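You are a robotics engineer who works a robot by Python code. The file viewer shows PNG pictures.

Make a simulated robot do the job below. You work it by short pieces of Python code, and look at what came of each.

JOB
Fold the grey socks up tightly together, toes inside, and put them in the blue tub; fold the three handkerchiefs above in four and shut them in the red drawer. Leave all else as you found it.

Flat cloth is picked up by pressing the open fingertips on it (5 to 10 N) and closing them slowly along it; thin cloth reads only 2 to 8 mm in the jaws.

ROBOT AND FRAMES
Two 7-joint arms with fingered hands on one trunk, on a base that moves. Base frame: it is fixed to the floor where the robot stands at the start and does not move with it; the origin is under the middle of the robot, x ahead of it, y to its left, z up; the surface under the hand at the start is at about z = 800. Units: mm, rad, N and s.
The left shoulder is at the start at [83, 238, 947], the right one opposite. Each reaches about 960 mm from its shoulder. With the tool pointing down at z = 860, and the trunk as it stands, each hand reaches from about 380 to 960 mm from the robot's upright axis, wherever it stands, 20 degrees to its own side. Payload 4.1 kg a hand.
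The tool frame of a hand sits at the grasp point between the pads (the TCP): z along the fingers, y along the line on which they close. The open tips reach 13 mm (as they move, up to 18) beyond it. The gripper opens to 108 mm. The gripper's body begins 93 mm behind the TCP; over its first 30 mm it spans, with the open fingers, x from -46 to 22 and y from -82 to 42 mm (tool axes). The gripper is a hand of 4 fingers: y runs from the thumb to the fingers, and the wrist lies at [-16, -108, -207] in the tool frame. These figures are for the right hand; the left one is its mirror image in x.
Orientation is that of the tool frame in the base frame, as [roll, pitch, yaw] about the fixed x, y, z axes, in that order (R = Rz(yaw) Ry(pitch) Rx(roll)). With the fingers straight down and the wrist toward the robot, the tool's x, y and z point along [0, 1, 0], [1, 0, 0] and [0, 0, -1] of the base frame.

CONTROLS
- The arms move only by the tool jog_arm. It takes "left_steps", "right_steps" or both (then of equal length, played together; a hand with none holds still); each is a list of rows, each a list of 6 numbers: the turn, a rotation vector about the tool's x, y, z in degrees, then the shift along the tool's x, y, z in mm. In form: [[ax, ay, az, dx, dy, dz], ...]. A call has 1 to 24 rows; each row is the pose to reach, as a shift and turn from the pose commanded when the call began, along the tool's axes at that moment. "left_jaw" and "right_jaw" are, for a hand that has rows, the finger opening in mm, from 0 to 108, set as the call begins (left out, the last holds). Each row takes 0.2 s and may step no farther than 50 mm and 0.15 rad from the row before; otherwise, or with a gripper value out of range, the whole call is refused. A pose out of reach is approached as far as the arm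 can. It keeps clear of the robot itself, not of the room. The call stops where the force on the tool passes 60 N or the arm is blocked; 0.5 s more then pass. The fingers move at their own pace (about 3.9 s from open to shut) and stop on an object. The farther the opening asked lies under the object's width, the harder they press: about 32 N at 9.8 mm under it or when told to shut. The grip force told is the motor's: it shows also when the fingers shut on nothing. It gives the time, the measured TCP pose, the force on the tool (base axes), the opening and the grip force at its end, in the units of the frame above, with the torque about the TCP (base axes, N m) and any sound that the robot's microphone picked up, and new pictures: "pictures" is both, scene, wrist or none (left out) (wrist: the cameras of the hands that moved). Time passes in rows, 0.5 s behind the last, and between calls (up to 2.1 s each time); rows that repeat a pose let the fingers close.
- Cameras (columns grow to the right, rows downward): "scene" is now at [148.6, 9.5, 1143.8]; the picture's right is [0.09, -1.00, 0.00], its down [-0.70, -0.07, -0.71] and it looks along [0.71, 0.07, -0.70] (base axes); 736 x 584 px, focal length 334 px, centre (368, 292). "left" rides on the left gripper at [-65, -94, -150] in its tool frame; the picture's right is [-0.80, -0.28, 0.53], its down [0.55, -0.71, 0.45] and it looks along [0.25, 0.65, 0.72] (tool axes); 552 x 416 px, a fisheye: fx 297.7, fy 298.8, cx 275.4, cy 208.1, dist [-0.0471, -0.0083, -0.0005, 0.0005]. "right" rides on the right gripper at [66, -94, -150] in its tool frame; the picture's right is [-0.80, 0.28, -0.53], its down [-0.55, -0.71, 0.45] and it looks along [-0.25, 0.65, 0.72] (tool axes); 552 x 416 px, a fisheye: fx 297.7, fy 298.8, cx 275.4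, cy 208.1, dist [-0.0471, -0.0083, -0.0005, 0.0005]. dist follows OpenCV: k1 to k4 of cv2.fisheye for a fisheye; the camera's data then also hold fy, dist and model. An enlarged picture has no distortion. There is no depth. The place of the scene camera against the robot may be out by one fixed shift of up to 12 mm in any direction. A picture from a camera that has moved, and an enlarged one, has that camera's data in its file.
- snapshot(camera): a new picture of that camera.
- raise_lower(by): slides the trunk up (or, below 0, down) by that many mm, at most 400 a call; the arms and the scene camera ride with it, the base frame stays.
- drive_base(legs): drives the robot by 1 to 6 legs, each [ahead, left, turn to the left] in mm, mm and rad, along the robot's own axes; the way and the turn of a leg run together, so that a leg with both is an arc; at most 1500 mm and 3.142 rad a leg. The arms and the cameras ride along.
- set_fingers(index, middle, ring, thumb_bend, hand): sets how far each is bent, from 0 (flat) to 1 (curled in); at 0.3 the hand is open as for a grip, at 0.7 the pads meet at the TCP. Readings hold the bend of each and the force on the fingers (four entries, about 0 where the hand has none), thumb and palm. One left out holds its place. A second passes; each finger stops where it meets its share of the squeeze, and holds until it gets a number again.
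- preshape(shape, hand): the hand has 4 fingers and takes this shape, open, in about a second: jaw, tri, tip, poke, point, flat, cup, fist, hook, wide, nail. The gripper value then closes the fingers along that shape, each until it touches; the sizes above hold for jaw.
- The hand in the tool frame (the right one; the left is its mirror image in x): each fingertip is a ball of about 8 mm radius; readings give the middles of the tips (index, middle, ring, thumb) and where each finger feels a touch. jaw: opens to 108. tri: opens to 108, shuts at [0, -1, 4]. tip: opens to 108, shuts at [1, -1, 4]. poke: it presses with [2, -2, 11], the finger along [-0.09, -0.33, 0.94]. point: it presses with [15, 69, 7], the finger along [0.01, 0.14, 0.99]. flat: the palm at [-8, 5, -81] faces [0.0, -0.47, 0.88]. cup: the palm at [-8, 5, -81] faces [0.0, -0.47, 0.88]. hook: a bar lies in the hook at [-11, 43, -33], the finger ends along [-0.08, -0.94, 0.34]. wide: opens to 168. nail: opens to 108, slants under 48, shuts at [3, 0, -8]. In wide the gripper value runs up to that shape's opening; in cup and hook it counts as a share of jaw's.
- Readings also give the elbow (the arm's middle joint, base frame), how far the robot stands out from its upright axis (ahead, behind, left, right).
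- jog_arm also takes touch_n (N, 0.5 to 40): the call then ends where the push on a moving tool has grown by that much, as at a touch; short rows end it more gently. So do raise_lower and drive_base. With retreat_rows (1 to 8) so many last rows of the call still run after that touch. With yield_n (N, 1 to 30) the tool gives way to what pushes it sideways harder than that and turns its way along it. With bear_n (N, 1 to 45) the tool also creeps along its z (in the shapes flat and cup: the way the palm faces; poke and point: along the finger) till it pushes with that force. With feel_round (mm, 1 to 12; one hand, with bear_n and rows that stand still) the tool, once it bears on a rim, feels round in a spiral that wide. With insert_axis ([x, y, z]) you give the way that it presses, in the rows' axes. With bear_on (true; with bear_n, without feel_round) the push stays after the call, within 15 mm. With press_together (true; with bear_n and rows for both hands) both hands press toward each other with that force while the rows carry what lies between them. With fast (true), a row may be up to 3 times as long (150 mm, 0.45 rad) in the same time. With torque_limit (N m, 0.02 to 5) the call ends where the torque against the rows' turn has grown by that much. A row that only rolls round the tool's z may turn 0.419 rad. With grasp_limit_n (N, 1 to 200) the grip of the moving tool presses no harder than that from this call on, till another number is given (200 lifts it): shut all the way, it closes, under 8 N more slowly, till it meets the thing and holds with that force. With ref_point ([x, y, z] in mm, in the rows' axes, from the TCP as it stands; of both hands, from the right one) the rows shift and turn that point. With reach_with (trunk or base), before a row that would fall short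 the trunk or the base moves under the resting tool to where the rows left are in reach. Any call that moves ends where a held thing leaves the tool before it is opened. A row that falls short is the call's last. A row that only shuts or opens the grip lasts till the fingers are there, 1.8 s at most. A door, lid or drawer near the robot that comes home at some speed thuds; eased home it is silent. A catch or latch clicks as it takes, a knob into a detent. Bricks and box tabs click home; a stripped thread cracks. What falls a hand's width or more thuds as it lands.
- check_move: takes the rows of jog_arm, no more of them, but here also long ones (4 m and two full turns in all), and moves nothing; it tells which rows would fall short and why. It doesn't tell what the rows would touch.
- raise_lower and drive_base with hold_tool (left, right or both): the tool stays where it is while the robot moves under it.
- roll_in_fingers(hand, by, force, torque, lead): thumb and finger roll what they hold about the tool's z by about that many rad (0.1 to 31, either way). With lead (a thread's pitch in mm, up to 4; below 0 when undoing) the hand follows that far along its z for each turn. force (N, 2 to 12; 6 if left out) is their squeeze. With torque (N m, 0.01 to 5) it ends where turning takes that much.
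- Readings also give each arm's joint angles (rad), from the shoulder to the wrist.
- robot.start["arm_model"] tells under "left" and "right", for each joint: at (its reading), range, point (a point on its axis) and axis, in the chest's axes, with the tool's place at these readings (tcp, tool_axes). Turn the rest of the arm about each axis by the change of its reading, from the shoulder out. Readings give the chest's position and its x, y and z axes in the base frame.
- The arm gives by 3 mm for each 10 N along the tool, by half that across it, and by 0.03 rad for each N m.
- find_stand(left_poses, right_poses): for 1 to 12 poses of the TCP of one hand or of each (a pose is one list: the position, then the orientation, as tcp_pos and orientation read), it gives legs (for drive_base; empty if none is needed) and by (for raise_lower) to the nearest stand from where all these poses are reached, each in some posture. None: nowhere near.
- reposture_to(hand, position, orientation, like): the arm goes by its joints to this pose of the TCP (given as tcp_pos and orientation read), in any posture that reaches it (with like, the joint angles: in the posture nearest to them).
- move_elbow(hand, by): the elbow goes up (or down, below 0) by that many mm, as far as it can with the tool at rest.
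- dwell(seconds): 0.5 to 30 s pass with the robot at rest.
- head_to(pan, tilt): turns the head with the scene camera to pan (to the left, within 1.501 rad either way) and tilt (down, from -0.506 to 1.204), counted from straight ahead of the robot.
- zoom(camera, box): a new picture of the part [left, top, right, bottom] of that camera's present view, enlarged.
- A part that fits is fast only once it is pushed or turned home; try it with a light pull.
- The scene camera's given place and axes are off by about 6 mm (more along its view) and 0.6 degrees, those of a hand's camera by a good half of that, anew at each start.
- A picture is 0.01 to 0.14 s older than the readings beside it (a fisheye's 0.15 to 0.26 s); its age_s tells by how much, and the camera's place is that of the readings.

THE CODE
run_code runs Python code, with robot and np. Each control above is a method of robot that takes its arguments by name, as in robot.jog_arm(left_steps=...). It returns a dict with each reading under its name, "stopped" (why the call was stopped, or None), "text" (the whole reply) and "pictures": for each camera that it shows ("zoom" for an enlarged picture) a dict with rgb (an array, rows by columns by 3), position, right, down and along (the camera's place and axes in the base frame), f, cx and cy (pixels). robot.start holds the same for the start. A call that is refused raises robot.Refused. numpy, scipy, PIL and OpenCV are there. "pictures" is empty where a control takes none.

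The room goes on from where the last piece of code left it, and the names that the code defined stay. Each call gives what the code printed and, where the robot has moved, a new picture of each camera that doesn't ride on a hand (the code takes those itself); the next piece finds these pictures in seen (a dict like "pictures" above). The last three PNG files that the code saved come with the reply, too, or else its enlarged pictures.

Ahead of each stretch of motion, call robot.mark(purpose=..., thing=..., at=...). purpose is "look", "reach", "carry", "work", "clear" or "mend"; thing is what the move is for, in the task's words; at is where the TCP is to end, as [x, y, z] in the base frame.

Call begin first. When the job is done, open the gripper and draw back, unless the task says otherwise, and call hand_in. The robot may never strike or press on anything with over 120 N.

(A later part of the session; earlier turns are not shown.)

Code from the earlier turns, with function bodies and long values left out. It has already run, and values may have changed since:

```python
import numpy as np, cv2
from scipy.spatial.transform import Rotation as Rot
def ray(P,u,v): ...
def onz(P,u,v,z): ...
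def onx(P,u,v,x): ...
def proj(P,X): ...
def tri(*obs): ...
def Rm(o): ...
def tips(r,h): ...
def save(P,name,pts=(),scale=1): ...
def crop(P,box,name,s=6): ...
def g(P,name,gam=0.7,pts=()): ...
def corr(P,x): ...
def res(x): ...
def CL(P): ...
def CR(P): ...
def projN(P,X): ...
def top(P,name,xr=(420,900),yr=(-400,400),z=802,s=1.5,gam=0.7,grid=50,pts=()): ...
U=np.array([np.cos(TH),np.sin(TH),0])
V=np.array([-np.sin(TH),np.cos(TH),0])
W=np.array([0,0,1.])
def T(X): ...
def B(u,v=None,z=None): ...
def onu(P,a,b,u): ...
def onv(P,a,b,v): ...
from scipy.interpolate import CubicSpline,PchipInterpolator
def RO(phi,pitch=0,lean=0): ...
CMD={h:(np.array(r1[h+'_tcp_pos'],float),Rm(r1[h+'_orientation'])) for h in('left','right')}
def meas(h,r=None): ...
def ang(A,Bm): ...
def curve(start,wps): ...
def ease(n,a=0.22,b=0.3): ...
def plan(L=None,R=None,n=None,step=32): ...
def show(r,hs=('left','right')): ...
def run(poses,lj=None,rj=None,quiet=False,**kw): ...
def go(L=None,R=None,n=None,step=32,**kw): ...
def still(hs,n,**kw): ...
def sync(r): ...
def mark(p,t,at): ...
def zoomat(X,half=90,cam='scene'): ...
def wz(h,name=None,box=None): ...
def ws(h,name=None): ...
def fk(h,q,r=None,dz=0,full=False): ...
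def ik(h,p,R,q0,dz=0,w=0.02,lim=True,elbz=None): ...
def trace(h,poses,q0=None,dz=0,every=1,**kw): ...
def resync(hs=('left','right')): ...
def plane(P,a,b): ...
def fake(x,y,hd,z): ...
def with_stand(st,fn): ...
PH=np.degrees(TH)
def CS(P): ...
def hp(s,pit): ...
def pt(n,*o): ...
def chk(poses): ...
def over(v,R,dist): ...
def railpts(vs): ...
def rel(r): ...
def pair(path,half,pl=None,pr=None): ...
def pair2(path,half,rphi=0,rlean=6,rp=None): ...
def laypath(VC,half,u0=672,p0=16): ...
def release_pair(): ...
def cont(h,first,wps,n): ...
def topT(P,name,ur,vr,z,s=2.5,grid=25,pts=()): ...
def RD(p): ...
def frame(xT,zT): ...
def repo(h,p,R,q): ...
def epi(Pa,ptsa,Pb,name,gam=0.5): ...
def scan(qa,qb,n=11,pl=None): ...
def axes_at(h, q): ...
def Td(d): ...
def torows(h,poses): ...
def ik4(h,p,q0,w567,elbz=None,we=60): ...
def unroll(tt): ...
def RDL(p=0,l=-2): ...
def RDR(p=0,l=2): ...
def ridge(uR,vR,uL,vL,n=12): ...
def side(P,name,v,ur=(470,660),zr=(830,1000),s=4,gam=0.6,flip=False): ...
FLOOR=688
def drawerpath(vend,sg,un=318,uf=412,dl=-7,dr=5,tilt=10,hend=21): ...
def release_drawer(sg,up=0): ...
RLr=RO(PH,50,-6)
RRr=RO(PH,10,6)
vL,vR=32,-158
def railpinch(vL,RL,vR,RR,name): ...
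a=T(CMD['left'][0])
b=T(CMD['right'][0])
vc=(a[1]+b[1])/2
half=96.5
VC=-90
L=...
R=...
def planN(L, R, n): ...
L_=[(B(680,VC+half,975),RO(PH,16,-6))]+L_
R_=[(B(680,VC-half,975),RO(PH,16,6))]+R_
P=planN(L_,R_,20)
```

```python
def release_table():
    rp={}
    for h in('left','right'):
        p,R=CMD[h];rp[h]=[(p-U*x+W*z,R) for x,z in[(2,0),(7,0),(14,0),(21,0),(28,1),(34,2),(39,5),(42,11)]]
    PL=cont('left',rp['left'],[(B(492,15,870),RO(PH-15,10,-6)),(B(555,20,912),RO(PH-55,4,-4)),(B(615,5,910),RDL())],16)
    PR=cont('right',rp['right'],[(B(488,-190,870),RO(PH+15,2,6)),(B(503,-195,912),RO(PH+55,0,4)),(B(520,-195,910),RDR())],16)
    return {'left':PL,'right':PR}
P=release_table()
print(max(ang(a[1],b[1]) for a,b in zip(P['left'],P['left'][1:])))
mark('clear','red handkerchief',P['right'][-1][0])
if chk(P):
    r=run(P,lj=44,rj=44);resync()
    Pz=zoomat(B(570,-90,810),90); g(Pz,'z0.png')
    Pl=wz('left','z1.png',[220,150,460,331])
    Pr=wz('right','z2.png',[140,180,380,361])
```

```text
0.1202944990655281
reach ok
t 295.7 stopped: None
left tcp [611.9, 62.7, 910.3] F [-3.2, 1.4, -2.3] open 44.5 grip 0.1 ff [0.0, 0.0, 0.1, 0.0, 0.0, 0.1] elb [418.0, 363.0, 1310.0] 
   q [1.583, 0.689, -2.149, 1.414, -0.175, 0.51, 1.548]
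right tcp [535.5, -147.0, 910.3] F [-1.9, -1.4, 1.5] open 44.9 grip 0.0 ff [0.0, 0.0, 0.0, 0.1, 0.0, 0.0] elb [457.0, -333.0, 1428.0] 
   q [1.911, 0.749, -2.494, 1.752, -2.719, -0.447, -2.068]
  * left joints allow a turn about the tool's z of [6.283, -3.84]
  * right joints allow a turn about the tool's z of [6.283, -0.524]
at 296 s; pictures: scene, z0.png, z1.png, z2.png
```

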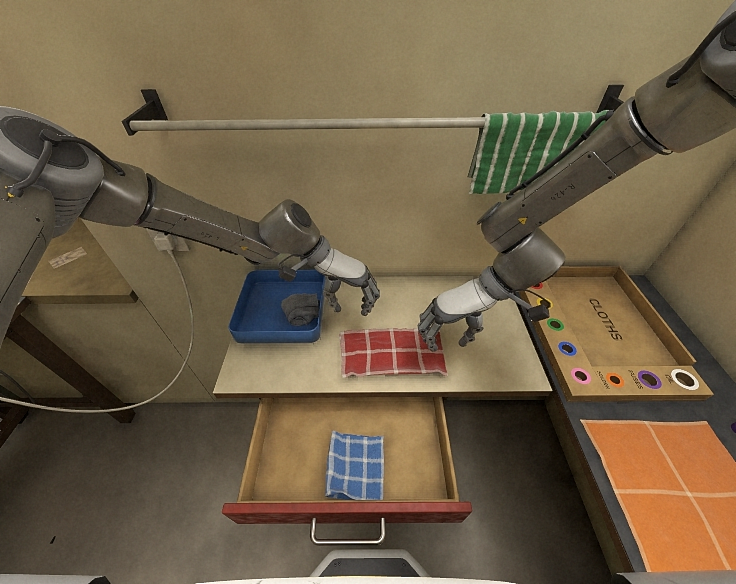

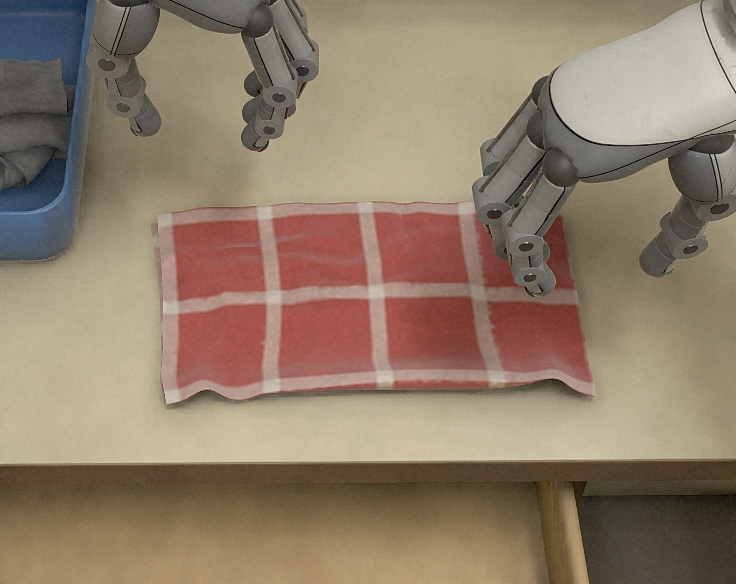

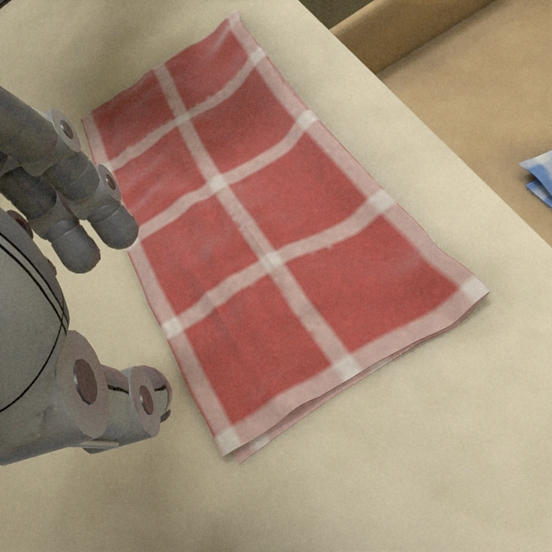

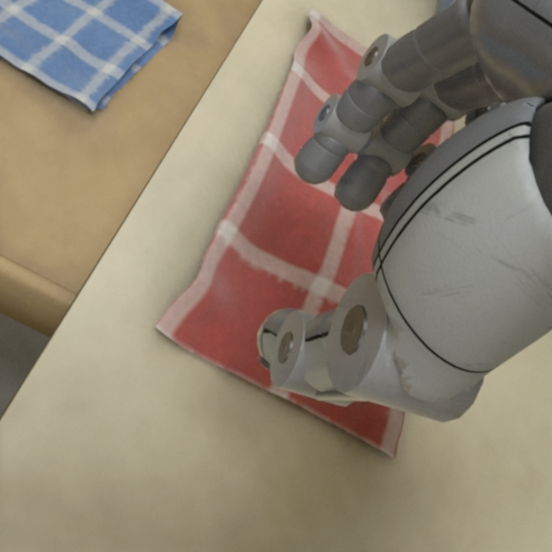

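```python
for nm,(x,y) in dict(FL=(157,214),NL=(166,404),NR=(595,397),Rf=(564,217),Fm=(365,202),Nm=(386,389),Lm=(162,305),Rm=(578,297)).items():
    print(nm,T(onz(Pz,x,y,803)))
print(T(onz(Pr,396,456,803)),T(onz(Pr,156,327,803)),T(onz(Pl,222,457,803)),T(onz(Pl,241,463,802)))
```

```text
FL [633.3  38.  803. ]
NL [503.4  26.1 803. ]
NR [ 505.9 -209.3  803. ]
Rf [ 628.9 -211.1  803. ]
Fm [641.5 -90.1 803. ]
Nm [511.7 -95.  803. ]
Lm [567.4  31.6 803. ]
Rm [ 570.9 -210.4  803. ]
[ 639.3 -212.1  803. ] [ 504.6 -209.9  803. ] [631.7  37.8 803. ] [624.9  43.1 802. ]
at 296 s; pictures: none, as the robot has not moved
```

```python
def pinch_ridge(uR,vR,uL,vL,name):
    P=ridge(uR,vR,uL,vL,n=11)
    mark('reach',name,P['right'][-1][0])
    if not chk(P): return None
    r=run(P,lj=52,rj=52)
    for h in('left','right'):print(h,[T(t) for t in tips(r,h)])
    if r['stopped']: return r
    mark('work',name+': pinch a ridge along the middle',CMD['right'][0])
    f=[min(1,(i+1)/10) for i in range(12)]
    r=run({'left':[(CMD['left'][0]-7*V*x,CMD['left'][1]) for x in f],'right':[(CMD['right'][0]+5*V*x,CMD['right'][1]) for x in f]},lj=0,rj=0,bear_n=8)
    for h in('left','right'):print(h,T(CMD[h][0]),[T(t) for t in tips(r,h)])
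    return r
r=pinch_ridge(526,-93,620,-86.5,'red handkerchief')
Pz=zoomat(B(570,-90,810),80); g(Pz,'z0.png')
Pl=wz('left','z1.png');Pr=wz('right','z2.png')
```

```text
reach ok
t 298.3 stopped: None
left tcp [625.7, -30.0, 813.1] F [-0.3, 0.6, 3.6] open 51.3 grip 0.1 ff [0.0, 0.1, 0.0, 0.1, 0.1, 0.1] elb [439.0, 274.0, 1217.0] 
   q [1.428, 0.386, -2.136, 1.103, -0.113, 0.48, 1.527]
right tcp [532.4, -44.0, 813.3] F [-2.0, -2.8, 9.3] open 51.3 grip 0.1 ff [0.0, 0.0, 0.1, 0.0, 0.0, 0.0] elb [490.0, -259.0, 1331.0] 
   q [1.702, 0.497, -2.349, 1.555, -2.683, -0.309, -2.039]
  * left joints allow a turn about the tool's z of [0.698, -1.396]
  * right joints allow a turn about the tool's z of [2.967, -0.873]
left [array([ 611.2, -119.9,  809.6]), array([ 629.4, -119.7,  808.7]), array([ 648.8, -120.9,  812.8]), array([623.2, -52.5, 809.8])]
right [array([517.3, -60. , 809.8]), array([536.3, -60.1, 808.6]), array([554., -58., 812.]), array([ 529.1, -126.6,  810.2])]
t 304.0 stopped: None
left tcp [626.6, -36.5, 812.6] F [-1.1, 4.3, 7.5] open 0.0 grip 19.9 ff [0.1, 0.0, 0.0, 0.0, 0.0, 0.1] elb [440.0, 268.0, 1215.0] 
   q [1.428, 0.368, -2.138, 1.086, -0.108, 0.482, 1.532]
right tcp [532.6, -39.8, 814.2] F [1.7, -4.5, 9.0] open 0.0 grip 19.8 ff [0.1, 0.1, 0.0, 0.0, 0.0, 0.1] elb [490.0, -253.0, 1332.0] 
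   q [1.709, 0.483, -2.353, 1.55, -2.681, -0.307, -2.03]
  * left_mean force [-1.06, 4.28, 7.45]
  * right_mean force [1.53, -4.49, 8.87]
  * left joints allow a turn about the tool's z of [0.698, -1.396]
  * right joints allow a turn about the tool's z of [2.967, -0.873]
left [620.7 -94.1 810.4] [array([611.1, -95. , 809.3]), array([630.7, -95.6, 809.6]), array([648.8, -93.4, 810.5]), array([620. , -80.7, 809.2])]
right [526.5 -87.5 811.5] [array([518. , -85.1, 809.9]), array([536.2, -84.2, 810.4]), array([554.9, -88.5, 812.5]), array([525.5, -99.4, 810.8])]
at 304 s; pictures: scene, z0.png, z1.png, z2.png
```

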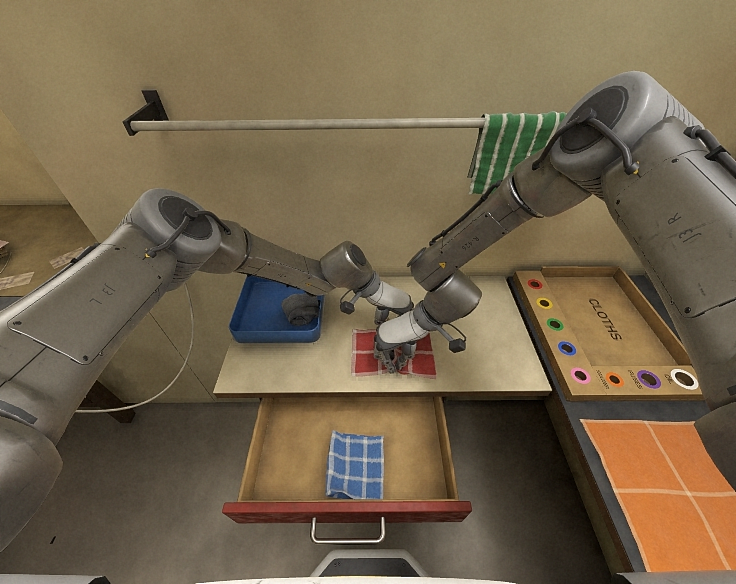

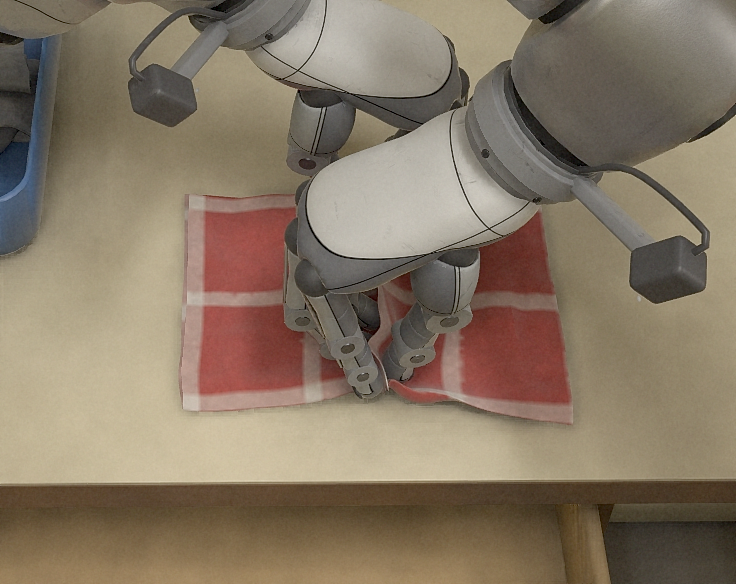

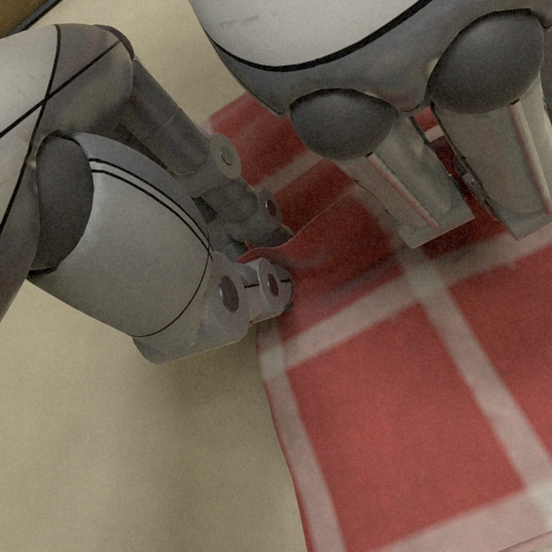

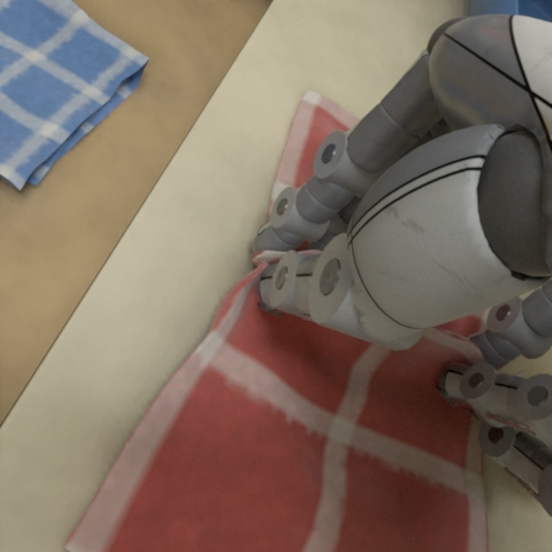

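```python
def lift_ridge(name):
    a=T(CMD['left'][0]);b=T(CMD['right'][0]);vm=(a[1]+b[1])/2
    P=planN([(B(a[0],a[1],840),RDL()),(B(a[0]-2,vm-6,900),RDL()),(B(a[0]-18,vm-6,962),RDL())],[(B(b[0],b[1],840),RDR()),(B(b[0]-2,vm+6,900),RDR()),(B(b[0]-18,vm+6,962),RDR())],13)
    mark('work',name+': lift the ridge',P['right'][-1][0])
    if chk(P):
        r=run(P);resync();return r
r=lift_ridge('red handkerchief')
Pz=zoomat(B(550,-90,900),60); g(Pz,'z0.png')
Pl=wz('left','z1.png',[230,170,430,321]);Pr=wz('right','z2.png',[170,220,420,408])
```

```text
reach ok
t 307.2 stopped: None
left tcp [608.6, -40.6, 959.8] F [-1.0, 1.0, -3.6] open 0.0 grip 20.0 ff [0.0, 0.0, 0.1, 0.0, 0.1, 0.0] elb [437.0, 293.0, 1347.0] 
   q [1.724, 0.532, -2.15, 1.417, -0.131, 0.457, 1.716]
right tcp [513.7, -38.6, 963.1] F [-0.1, -2.0, 1.2] open 0.0 grip 20.2 ff [0.1, 0.0, 0.0, 0.0, 0.1, 0.1] elb [446.0, -252.0, 1474.0] 
   q [2.075, 0.578, -2.428, 1.812, -2.566, -0.368, -1.965]
  * left joints allow a turn about the tool's z of [1.571, -1.222]
  * right joints allow a turn about the tool's z of [2.793, -1.047]
at 308 s; pictures: scene, z0.png, z1.png, z2.png
```

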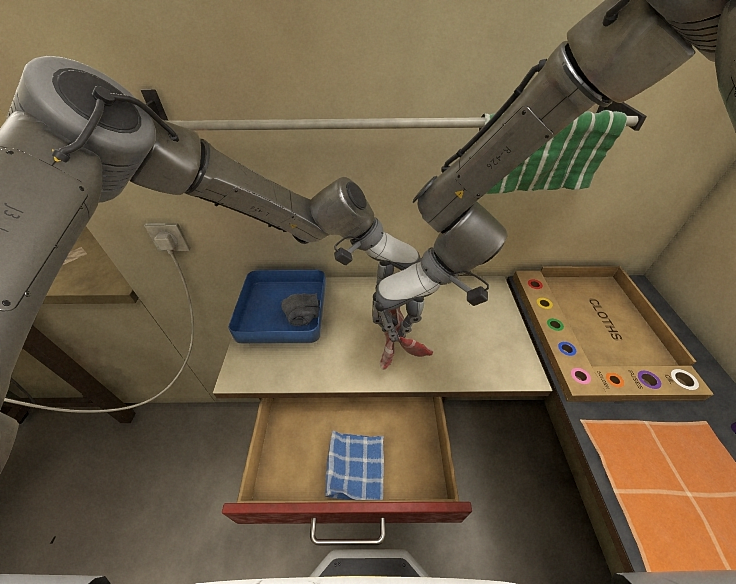

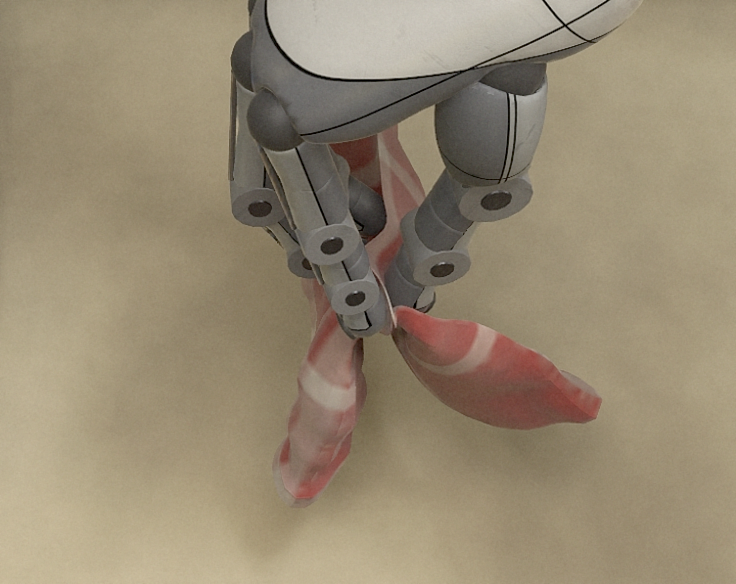

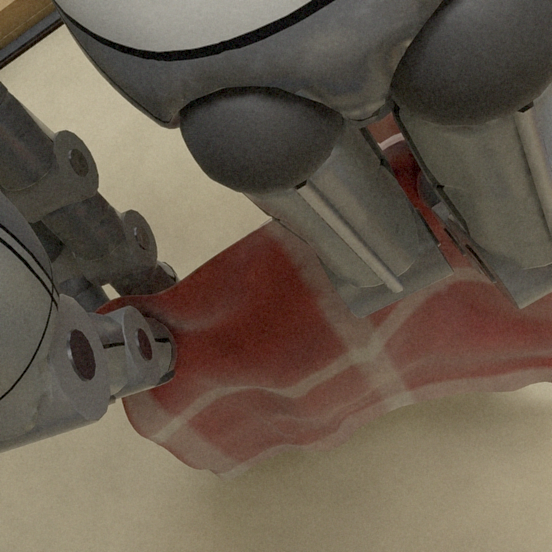

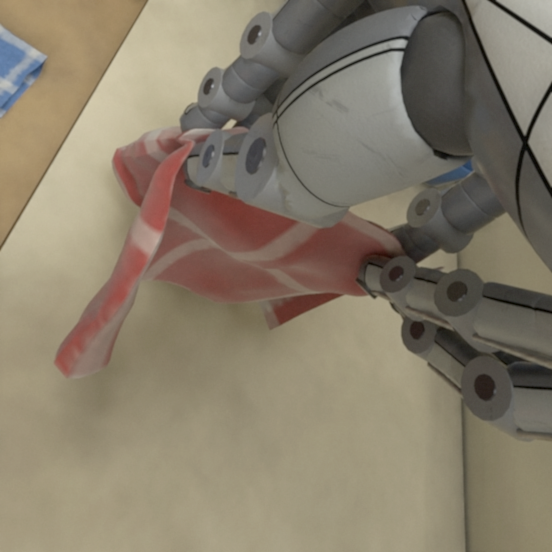

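```python
pt('far corner',(Pl,218,478),(Pr,272,328))
pt('fin tip',(Pz,600,410),(Pr,62,372))
pt('left near corner',(Pz,297,503),(Pr,114,160))
print(T(CMD['left'][0]),T(CMD['right'][0]))
side(Pr,'a.png',-94,ur=(460,660),zr=(810,1000));side(Pl,'b.png',-86,ur=(460,660),zr=(810,1000))
Pr3=wz('right','z2.png',[260,290,360,366])
```

```text
far corner [648.6 -95.  802.4] [2.9, 2.9]
fin tip [ 506.7 -165.6  891.2] [0.9, 0.9]
left near corner [496.7 -65.  849. ] [1.4, 1.4]
[602.4 -95.9 959.8] [508.5 -84.8 962. ]
at 308 s; pictures: a.png, b.png, z2.png
```

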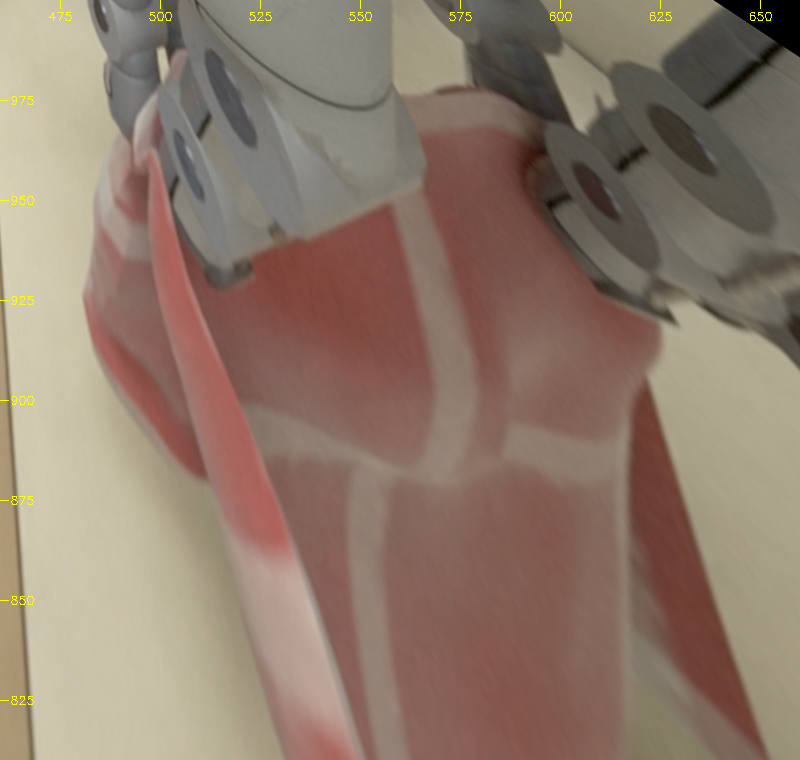

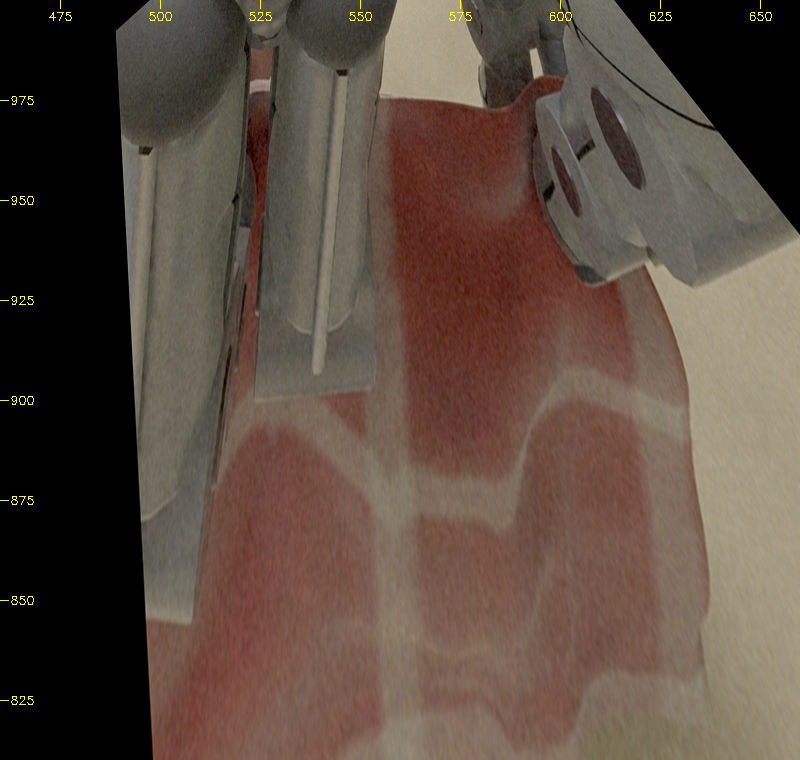

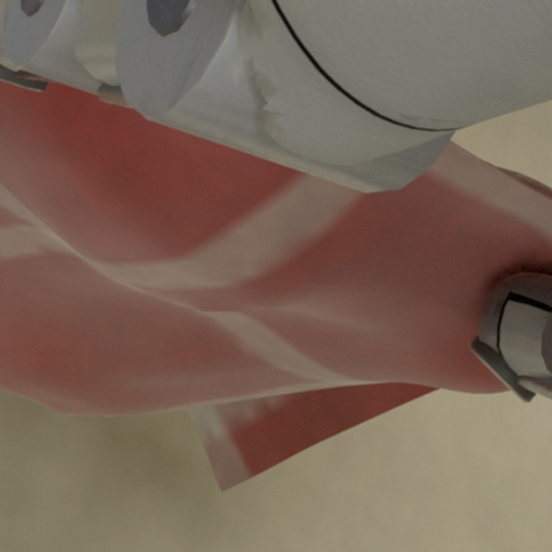

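```python
def drawerpath2(v0,sg,un=319,uf=412.5,near='right',tilt=10,xs=((0,108,0),(45,68,.4),(80,38,.8),(103,22,1))):
    L=[];R=[];ul,ur=(uf,un) if near=='right' else (un,uf)
    for x,h,f in xs:
        L.append((B(ul,v0+sg*x-6,FLOOR+h),RDL(sg*tilt*f,0)));R.append((B(ur,v0+sg*x+6,FLOOR+h),RDR(-sg*tilt*f,0)))
    return L,R
v0=-182
L_,R_=drawerpath2(v0,1)
L_=[(B(480,-160,955),RDL(0,-1)),(B(414,v0-6,890),RDL(0,0))]+L_
R_=[(B(386,-148,955),RDR(0,1)),(B(320.5,v0+6,890),RDR(0,0))]+R_
P=planN(L_,R_,24)
print([round(np.linalg.norm(a[0]-b[0])) for a,b in zip(P['left'],P['right'])])
mark('carry','red handkerchief',P['right'][-1][0])
if chk(P):
    r=run(P);resync()
    Pz=zoomat(B(365,-100,700),75); g(Pz,'z0.png')
    Pl=wz('left','z1.png',[170,170,490,411]);Pr=wz('right','z2.png',[102,200,382,411])
```

```text
[95, 95, 95, 95, 95, 95, 95, 95, 95, 94, 94, 94, 94, 94, 94, 94, 94, 94, 94, 94, 94, 94, 94, 94]
reach ok
t 313.3 stopped: None
left tcp [418.3, -48.7, 710.0] F [0.7, 0.7, -1.0] open 0.0 grip 20.0 ff [0.1, 0.0, 0.1, 0.0, 0.1, 0.0] elb [362.0, 365.0, 1087.0] 
   q [0.998, 0.536, -1.943, 1.552, -0.539, -0.002, 1.497]
right tcp [324.6, -43.9, 710.9] F [-0.9, -3.8, 3.2] open 0.0 grip 19.5 ff [0.1, 0.0, 0.1, 0.0, 0.0, 0.0] elb [472.0, -310.0, 1172.0] 
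   q [1.264, 0.513, -2.053, 1.897, -2.524, 0.476, -2.524]
  * left joints allow a turn about the tool's z of [2.269, -1.222]
  * right joints allow a turn about the tool's z of [0.524, -1.047]
at 313 s; pictures: scene, z0.png, z1.png, z2.png
```

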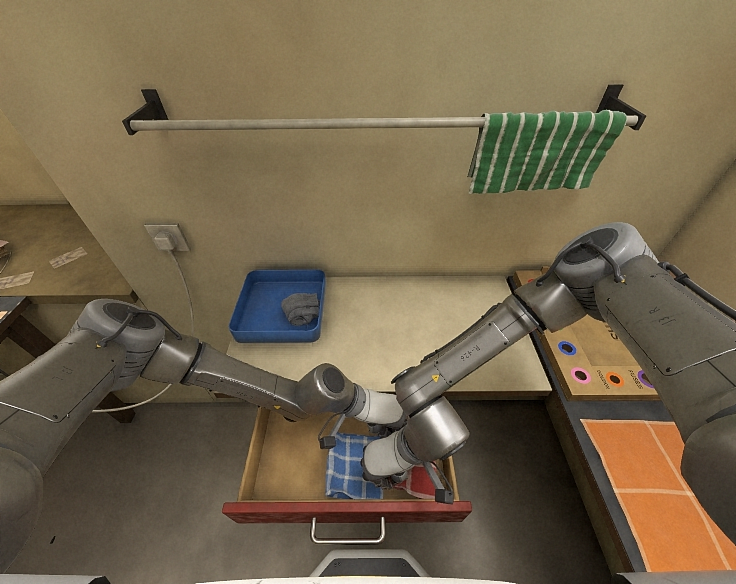

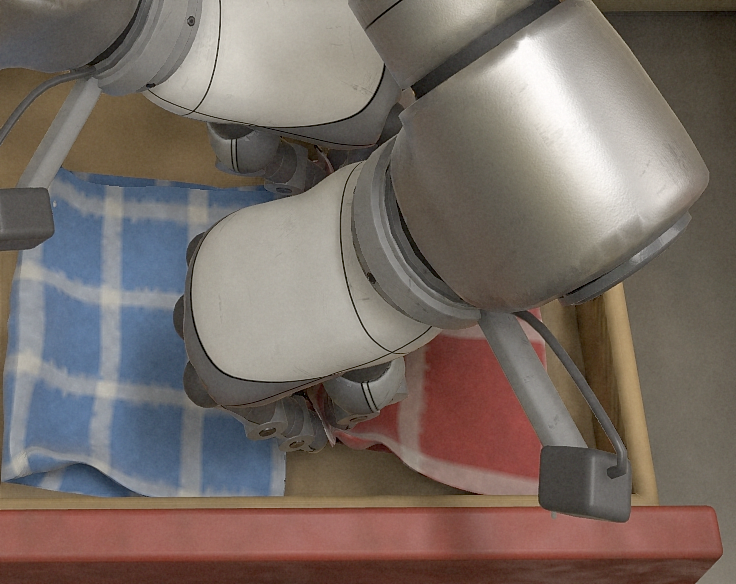

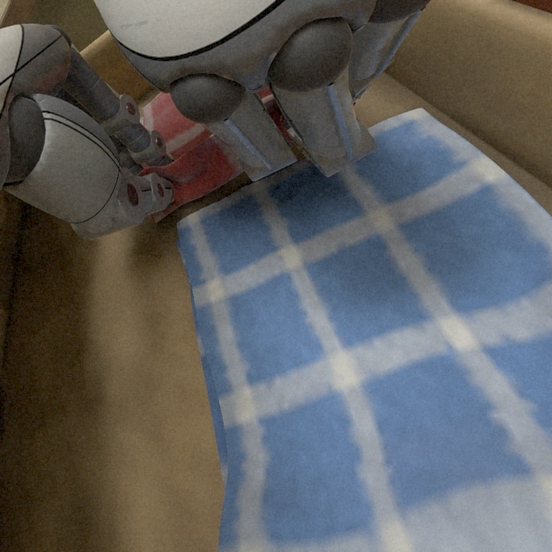

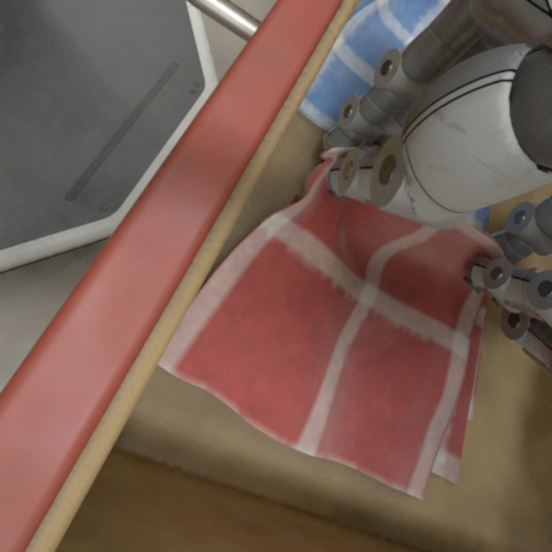

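```python
rp=release_drawer(1,up=7)
vl=T(rp['left'][-1][0])[1];vr=T(rp['right'][-1][0])[1]
PL=cont('left',rp['left'],[(B(411,vl+4,775),RDL(6,0)),(B(418,vl+6,855),RDL(4,0)),(B(500,20,980),RO(PH-60,14,-3))],15)
PR=cont('right',rp['right'],[(B(320,vr+2,775),RDR(-6,0)),(B(330,vr-40,855),RDR(0,0)),(B(450,-260,980),RO(PH+55,4,3))],15)
P={'left':PL,'right':PR}
mark('clear','red handkerchief',PR[-1][0])
if chk(P):
    r=run(P,lj=36,rj=36);resync()
    Pz=zoomat(B(365,-50,700),90); g(Pz,'z0.png')
    Pg=zoomat(B(725,-370,1200),100); g(Pg,'z1.png');Pr=ws('right','z2.png')
```

```text
reach ok
t 318.6 stopped: None
left tcp [495.9, 66.9, 979.5] F [-1.0, 0.4, -2.8] open 37.1 grip 0.1 ff [0.0, 0.0, 0.0, 0.0, 0.0, 0.0] elb [339.0, 478.0, 1337.0] 
   q [1.546, 1.059, -2.1, 2.135, -0.415, -0.258, 1.984]
right tcp [471.3, -218.9, 980.6] F [-2.1, -0.7, 3.5] open 36.7 grip 0.1 ff [0.1, 0.1, 0.0, 0.1, 0.0, 0.0] elb [351.0, -491.0, 1466.0] 
   q [2.042, 1.25, -2.567, 2.143, -2.265, -0.08, -2.309]
  * left joints allow a turn about the tool's z of [6.283, -2.094]
  * right joints allow a turn about the tool's z of [6.283, 0.0]
at 319 s; pictures: scene, z0.png, z1.png, z2.png
```

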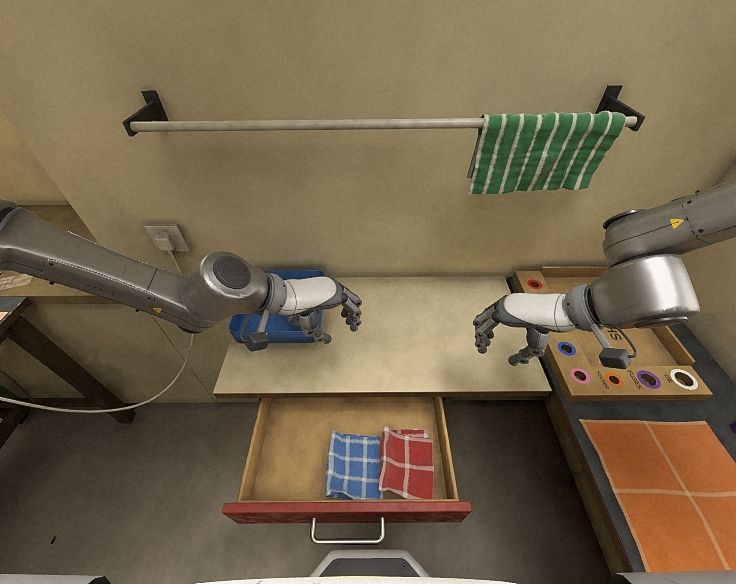

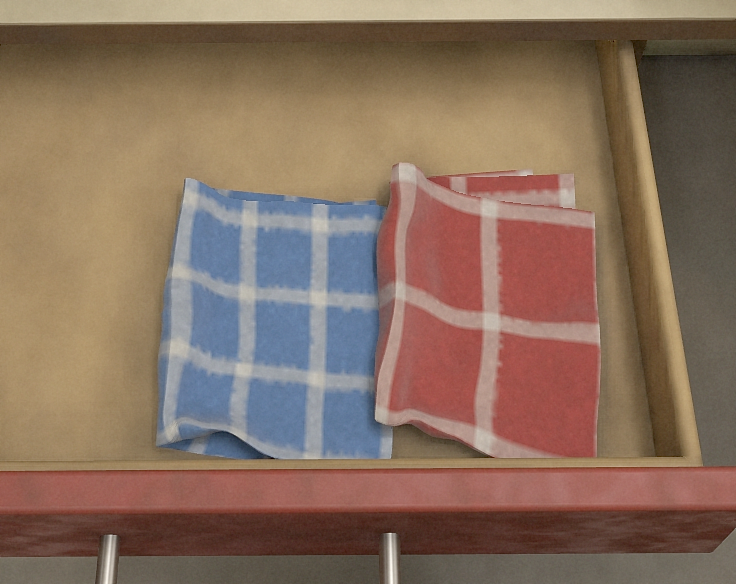

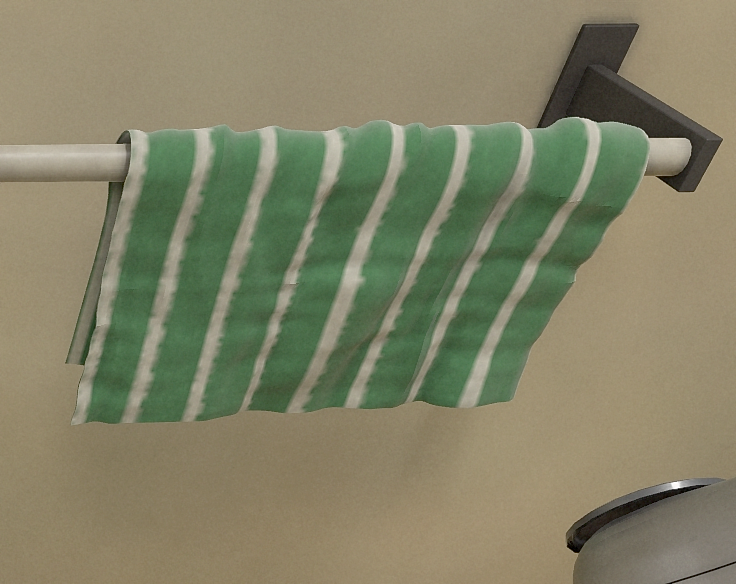

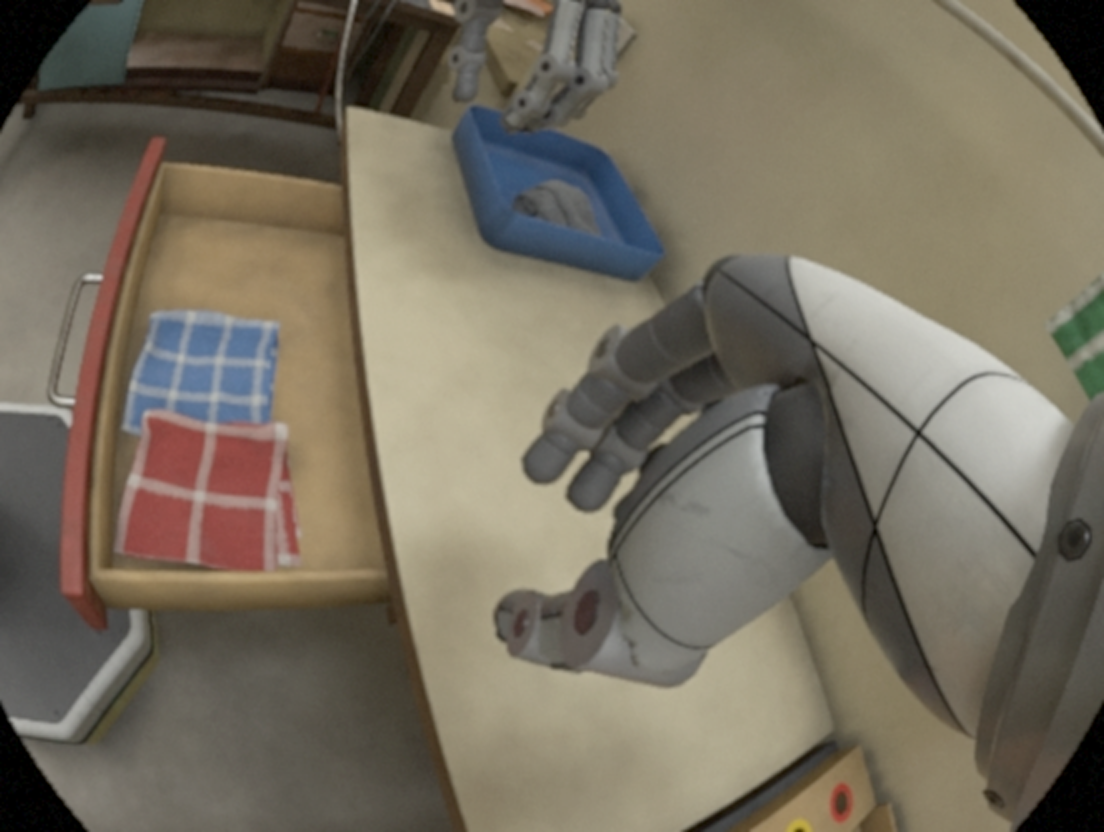

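```python
Pr=wz('right','z2.png',[40,180,180,300]);Pl=wz('left','z1.png',[400,120,552,290])
Pz=zoomat(B(365,-110,700),52); g(Pz,'z0.png')
```

```text
at 319 s; pictures: z2.png, z1.png, z0.png
```

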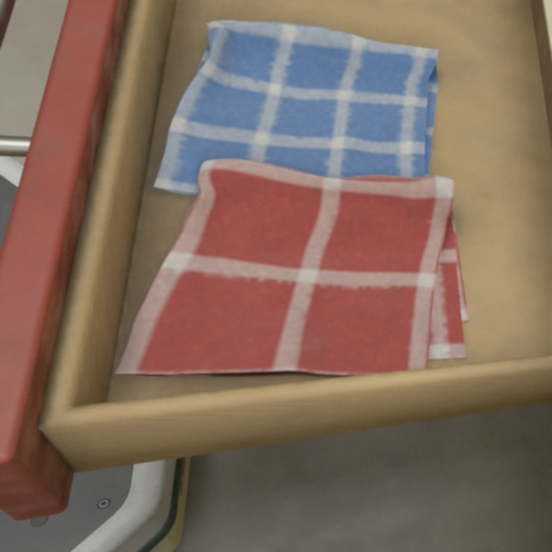

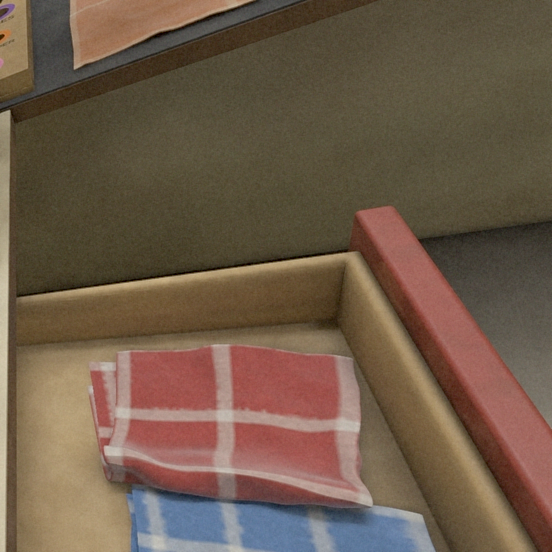

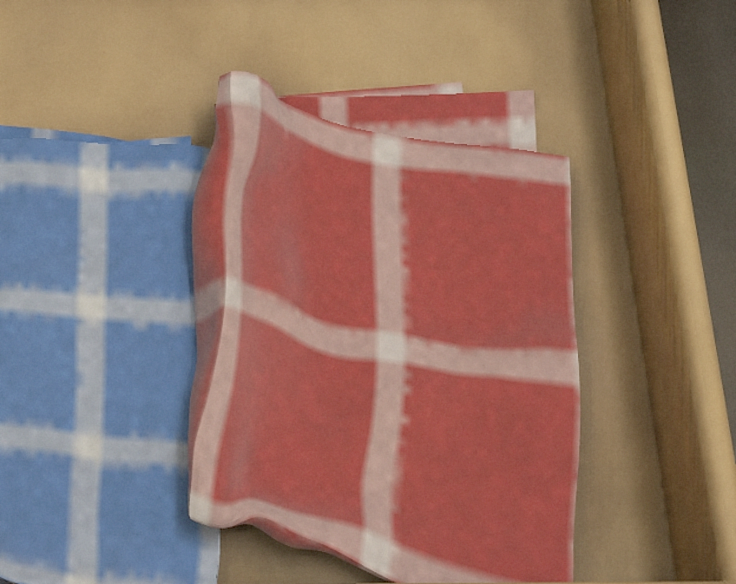

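```python
pt('crease far',(Pz,243,88),(Pr,443,186),(Pl,113,455))
pt('crease mid',(Pz,234,297),(Pr,332,184),(Pl,226,469))
pt('crease near',(Pz,203,506),(Pr,207,166),(Pl,362,499))
pt('top centre',(Pz,391,347),(Pr,309,275),(Pl,226,416))
pt('top far corner',(Pz,569,158),(Pl,130,351))
pt('inner far corner',(Pz,534,91),(Pr,466,357),(Pl,90,363))
pt('bottom far corner',(Pz,461,83),(Pr,469,320),(Pl,89,387))
pt('top near corner',(Pr,116,373),(Pl,352,357))
```

```text
crease far [419.6 -70.8 718.7] [2.3, 1.5, 1.3]
crease mid [360.5 -66.7 711.3] [1.1, 0.5, 1.0]
crease near [304.6 -55.2 707.6] [1.9, 1.9, 1.1]
top centre [ 351.7 -114.9  690.9] [1.7, 0.6, 1.6]
top far corner [ 402.8 -173.5  697.7] [4.8, 4.8]
inner far corner [ 431.7 -169.9  684.5] [2.0, 0.5, 1.9]
bottom far corner [ 434.8 -146.2  683.7] [2.0, 0.6, 2.1]
top near corner [ 276.4 -160.4  685.8] [0.2, 0.2]
at 319 s; pictures: none, as the robot has not moved
```

```python
for nm,(x,y) in dict(L=(130,160),R=(648,155),Br=(690,160)).items(): print(nm,T(onu(Pg,x,y,724 if nm!='Br' else 734)))
RLg=RO(PH,39,-6);RRg=RO(PH,2,6);vL,vR=-257,-452
Lw=[(B(570,-110,1160),RO(PH-25,28,-5)),(B(630,-235,1305),RO(PH-5,37,-6)),(over(vL,RLg,70)-U*6,RLg),(over(vL,RLg,34),RLg)]
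Rw=[(B(555,-390,1190),RO(PH+20,4,5)),(B(650,vR,1335),RRg),(over(vR,RRg,58)-U*8,RRg),(over(vR,RRg,34),RRg)]
P=planN(Lw,Rw,24)
trace('left',P['left'],every=4);trace('right',P['right'],every=4)
chk(P)
half=98;vc=-354.5
path=[(712,vc,1325,20),(665,vc,1362,18),(615,vc+30,1345,16),(618,-200,1205,16),(645,-100,1070,16),(680,-90,975,16)]
L2,R2=pair(path,half);L3,R3=laypath(-90,half)
chk({'left':Lw+[(over(vL,RLg,3),RLg)]+L2+L3,'right':Rw+[(over(vR,RRg,3),RRg)]+R2+R3})
```

```text
L [ 724.  -233.7 1265.1]
R [ 724.  -473.6 1265.2]
Br [ 734.  -502.  1259.3]
[498  63 984]  1.55  1.05 -2.10  2.13 -0.41 -0.27  1.99 err 0 0 elb [ 343  474 1338] wr [ 428  205 1157]
[ 524   25 1044]  1.69  0.98 -2.11  2.24 -0.23 -0.58  2.09 err 0 0 elb [ 362  442 1375] wr [ 414  158 1202]
[ 561  -31 1124]  1.87  0.83 -2.04  2.29  0.06 -0.93  2.20 err 0 0 elb [ 387  374 1427] wr [ 407   80 1262]
[ 598 -100 1214]  2.07  0.64 -1.92  2.18  0.42 -1.15  2.27 err 0 0 elb [ 391  281 1488] wr [ 412  -21 1333]
[ 640 -172 1300]  2.23  0.43 -1.82  1.90  0.73 -1.26  2.23 err 0 0 elb [ 375  184 1524] wr [ 433 -130 1400]
[ 711 -187 1313]  2.21  0.30 -1.85  1.60  0.78 -1.23  2.15 err 0 0 elb [ 384  140 1501] wr [ 496 -168 1403]
[ 733 -187 1287]  2.15  0.26 -1.89  1.53  0.74 -1.20  2.16 err 0 0 elb [ 396  134 1479] wr [ 518 -169 1377]
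[ 474 -222  985]  2.06  1.26 -2.52  2.19 -2.63 -0.00 -1.90 err 0 0 elb [ 350 -493 1469] wr [ 435 -341 1183]
[ 512 -269 1059]  2.02  1.59 -2.38  2.15 -1.58  0.26 -2.95 err 17 5 elb [ 262 -573 1437] wr [ 425 -352 1250]
[ 564 -319 1150]  0.53  1.48 -0.24  1.95 -1.57  1.12 -2.95 err 10 3 elb [ 237 -618 1262] wr [ 467 -395 1347]
[ 617 -361 1248]  0.81  1.44 -0.24  1.67 -1.59  1.38 -2.91 err 0 0 elb [ 278 -600 1285] wr [ 513 -430 1446]
[ 676 -390 1333]  1.18  1.34 -0.38  1.36 -1.74  1.59 -2.87 err 0 0 elb [ 336 -561 1326] wr [ 565 -439 1533]
[ 766 -390 1315]  1.49  1.31 -0.98  1.09 -1.57  1.30 -2.95 err 6 2 elb [ 361 -529 1377] wr [ 647 -430 1512]
[ 772 -387 1294]  1.46  1.31 -0.98  1.09 -1.57  1.26 -2.95 err 5 1 elb [ 363 -530 1369] wr [ 654 -428 1492]
['right hand would fall short: row 3, 4, 5, 6, 7, 8, 9, 10, 11, 12, 13, 14, 15, 16, 17, 18, 19, 20, 21, 22, 23, 24 (row 3: joint 3, 5 at its end (1 is at the shoulder); short by 19.0 mm and 0.035 rad; another posture of the arm reaches the last pose; with reach_with the robot looks for a place from which the rows are in reach)', 'left fingertips at the last pose, as now bent (base frame): [[756.0, -190.0, 1301.0], [756.0, -172.0, 1300.0], [753.0, -154.0, 1301.0], [715.0, -184.0, 1268.0]]']
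['right hand would fall short: row 1, 2, 3, 4, 5, 6, 7, 8, 9 (row 1: joint 3, 5 at its end (1 is at the shoulder); short by 242.0 mm and 0.541 rad; another posture of the arm reaches the last pose; with reach_with the robot looks for a place from which the rows are in reach)', 'left fingertips at the last pose, as now bent (base frame): [[551.0, 51.0, 824.0], [551.0, 69.0, 822.0], [548.0, 87.0, 824.0], [500.0, 56.0, 811.0]]']
at 319 s; pictures: scene
```

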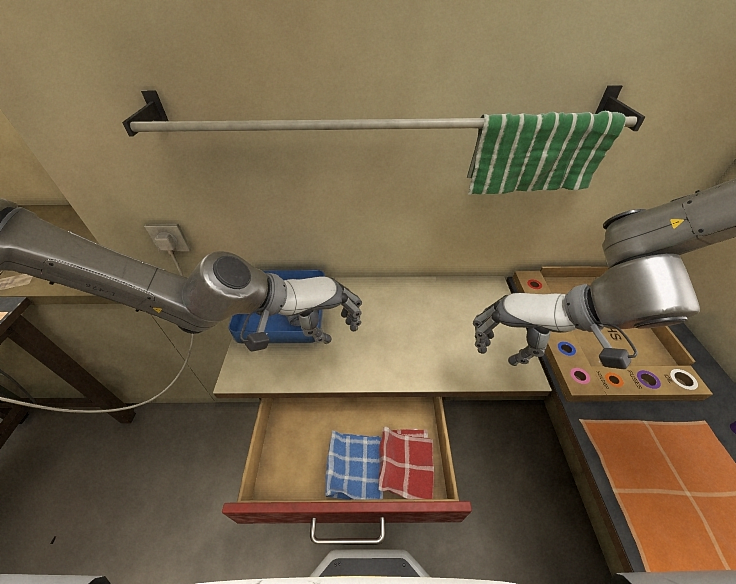

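```python
def chk1(h,W_):
    c=robot.check_move(**{h+'_steps':torows(h,W_)});t=c['text'].split('\n')[0];return 'ok' if 'fall short' not in t else t[22:230]
for first in [(B(470,-255,1020),RO(PH+25,10,3)),(B(480,-250,1010),RO(PH+10,14,3)),(B(470,-250,1060),RO(PH+20,20,3))]:
  for dphi,pit in [(0,2),(0,8),(-10,2),(-18,4)]:
    RRg=RO(PH+dphi,pit,6)
    Rw=[first,(B(555,-370,1190),RO(PH+dphi,8,5)),(B(650,vR,1335),RRg),(over(vR,RRg,58)-U*8,RRg),(over(vR,RRg,34),RRg),(over(vR,RRg,3),RRg)]
    print(T(first[0]),dphi,pit,chk1('right',Rw+R2+R3))
```

```text
[ 470. -255. 1020.] 0 2 ok
[ 470. -255. 1020.] 0 8 ok
[ 470. -255. 1020.] -10 2 ok
[ 470. -255. 1020.] -18 4 ok
[ 480. -250. 1010.] 0 2 ok
[ 480. -250. 1010.] 0 8 ok
[ 480. -250. 1010.] -10 2 ok
[ 480. -250. 1010.] -18 4 ok
[ 470. -250. 1060.] 0 2 short: row 1 (row 1: joint 4 at its end (1 is at the shoulder); short by 5.0 mm and 0.035 rad; another posture of the arm reaches the last pose; with reach_with the robot looks for a place from which the rows
[ 470. -250. 1060.] 0 8 short: row 1 (row 1: joint 4 at its end (1 is at the shoulder); short by 5.0 mm and 0.035 rad; another posture of the arm reaches the last pose; with reach_with the robot looks for a place from which the rows
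[ 470. -250. 1060.] -10 2 short: row 1 (row 1: joint 4 at its end (1 is at the shoulder); short by 5.0 mm and 0.035 rad; another posture of the arm reaches the last pose; with reach_with the robot looks for a place from which the rows
[ 470. -250. 1060.] -18 4 short: row 1 (row 1: joint 4 at its end (1 is at the shoulder); short by 5.0 mm and 0.035 rad; another posture of the arm reaches the last pose; with reach_with the robot looks for a place from which the rows
at 319 s; pictures: scene
```

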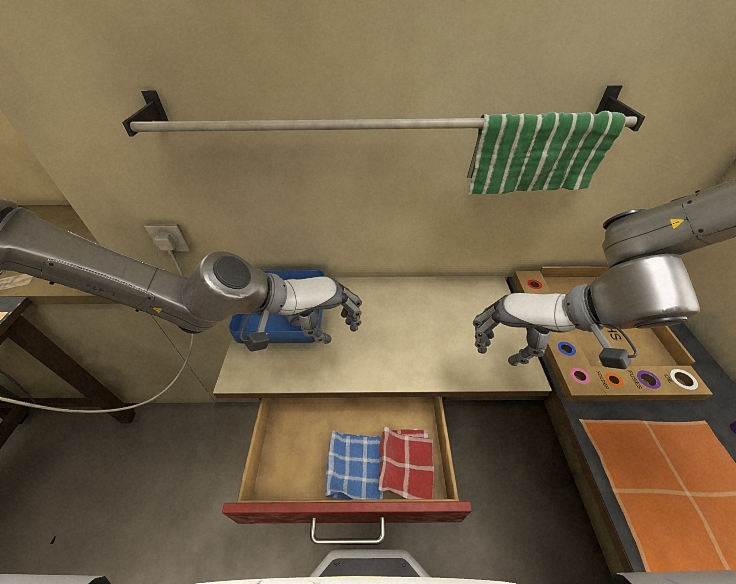

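```python
for nm,(x,y) in dict(ft=(716,140),wt=(590,66),fb=(680,191),plate=(583,24)).items(): print(nm,T(onv(Pg,x,y,-500)))
RRg=RO(PH-3,2,3);vR=-450
Lw=[(B(530,-10,1030),RO(PH-42,20,-4)),(B(570,-120,1170),RO(PH-20,30,-5)),(B(630,-235,1305),RO(PH-5,37,-6)),(over(vL,RLg,70)-U*6,RLg),(over(vL,RLg,34),RLg)]
Rw=[(B(478,-254,1015),RO(PH+20,10,3)),(B(555,-365,1190),RO(PH-3,8,4)),(B(650,vR+8,1335),RRg),(over(vR,RRg,58)-U*8,RRg),(over(vR,RRg,34),RRg)]
P=planN(Lw,Rw,24)
for h in P: print(max(np.linalg.norm(a[0]-b[0]) for a,b in zip(P[h],P[h][1:])),max(ang(a[1],b[1]) for a,b in zip(P[h],P[h][1:])))
chk(P)
```

```text
ft [ 722.2 -500.  1272.1]
wt [ 835.1 -500.  1270.7]
fb [ 727.2 -500.  1247.8]
plate [ 856.4 -500.  1284.6]
41.421874264130686 0.0703574036249705
43.487781669682775 0.11722982235752627
reach ok
at 319 s; pictures: scene
```

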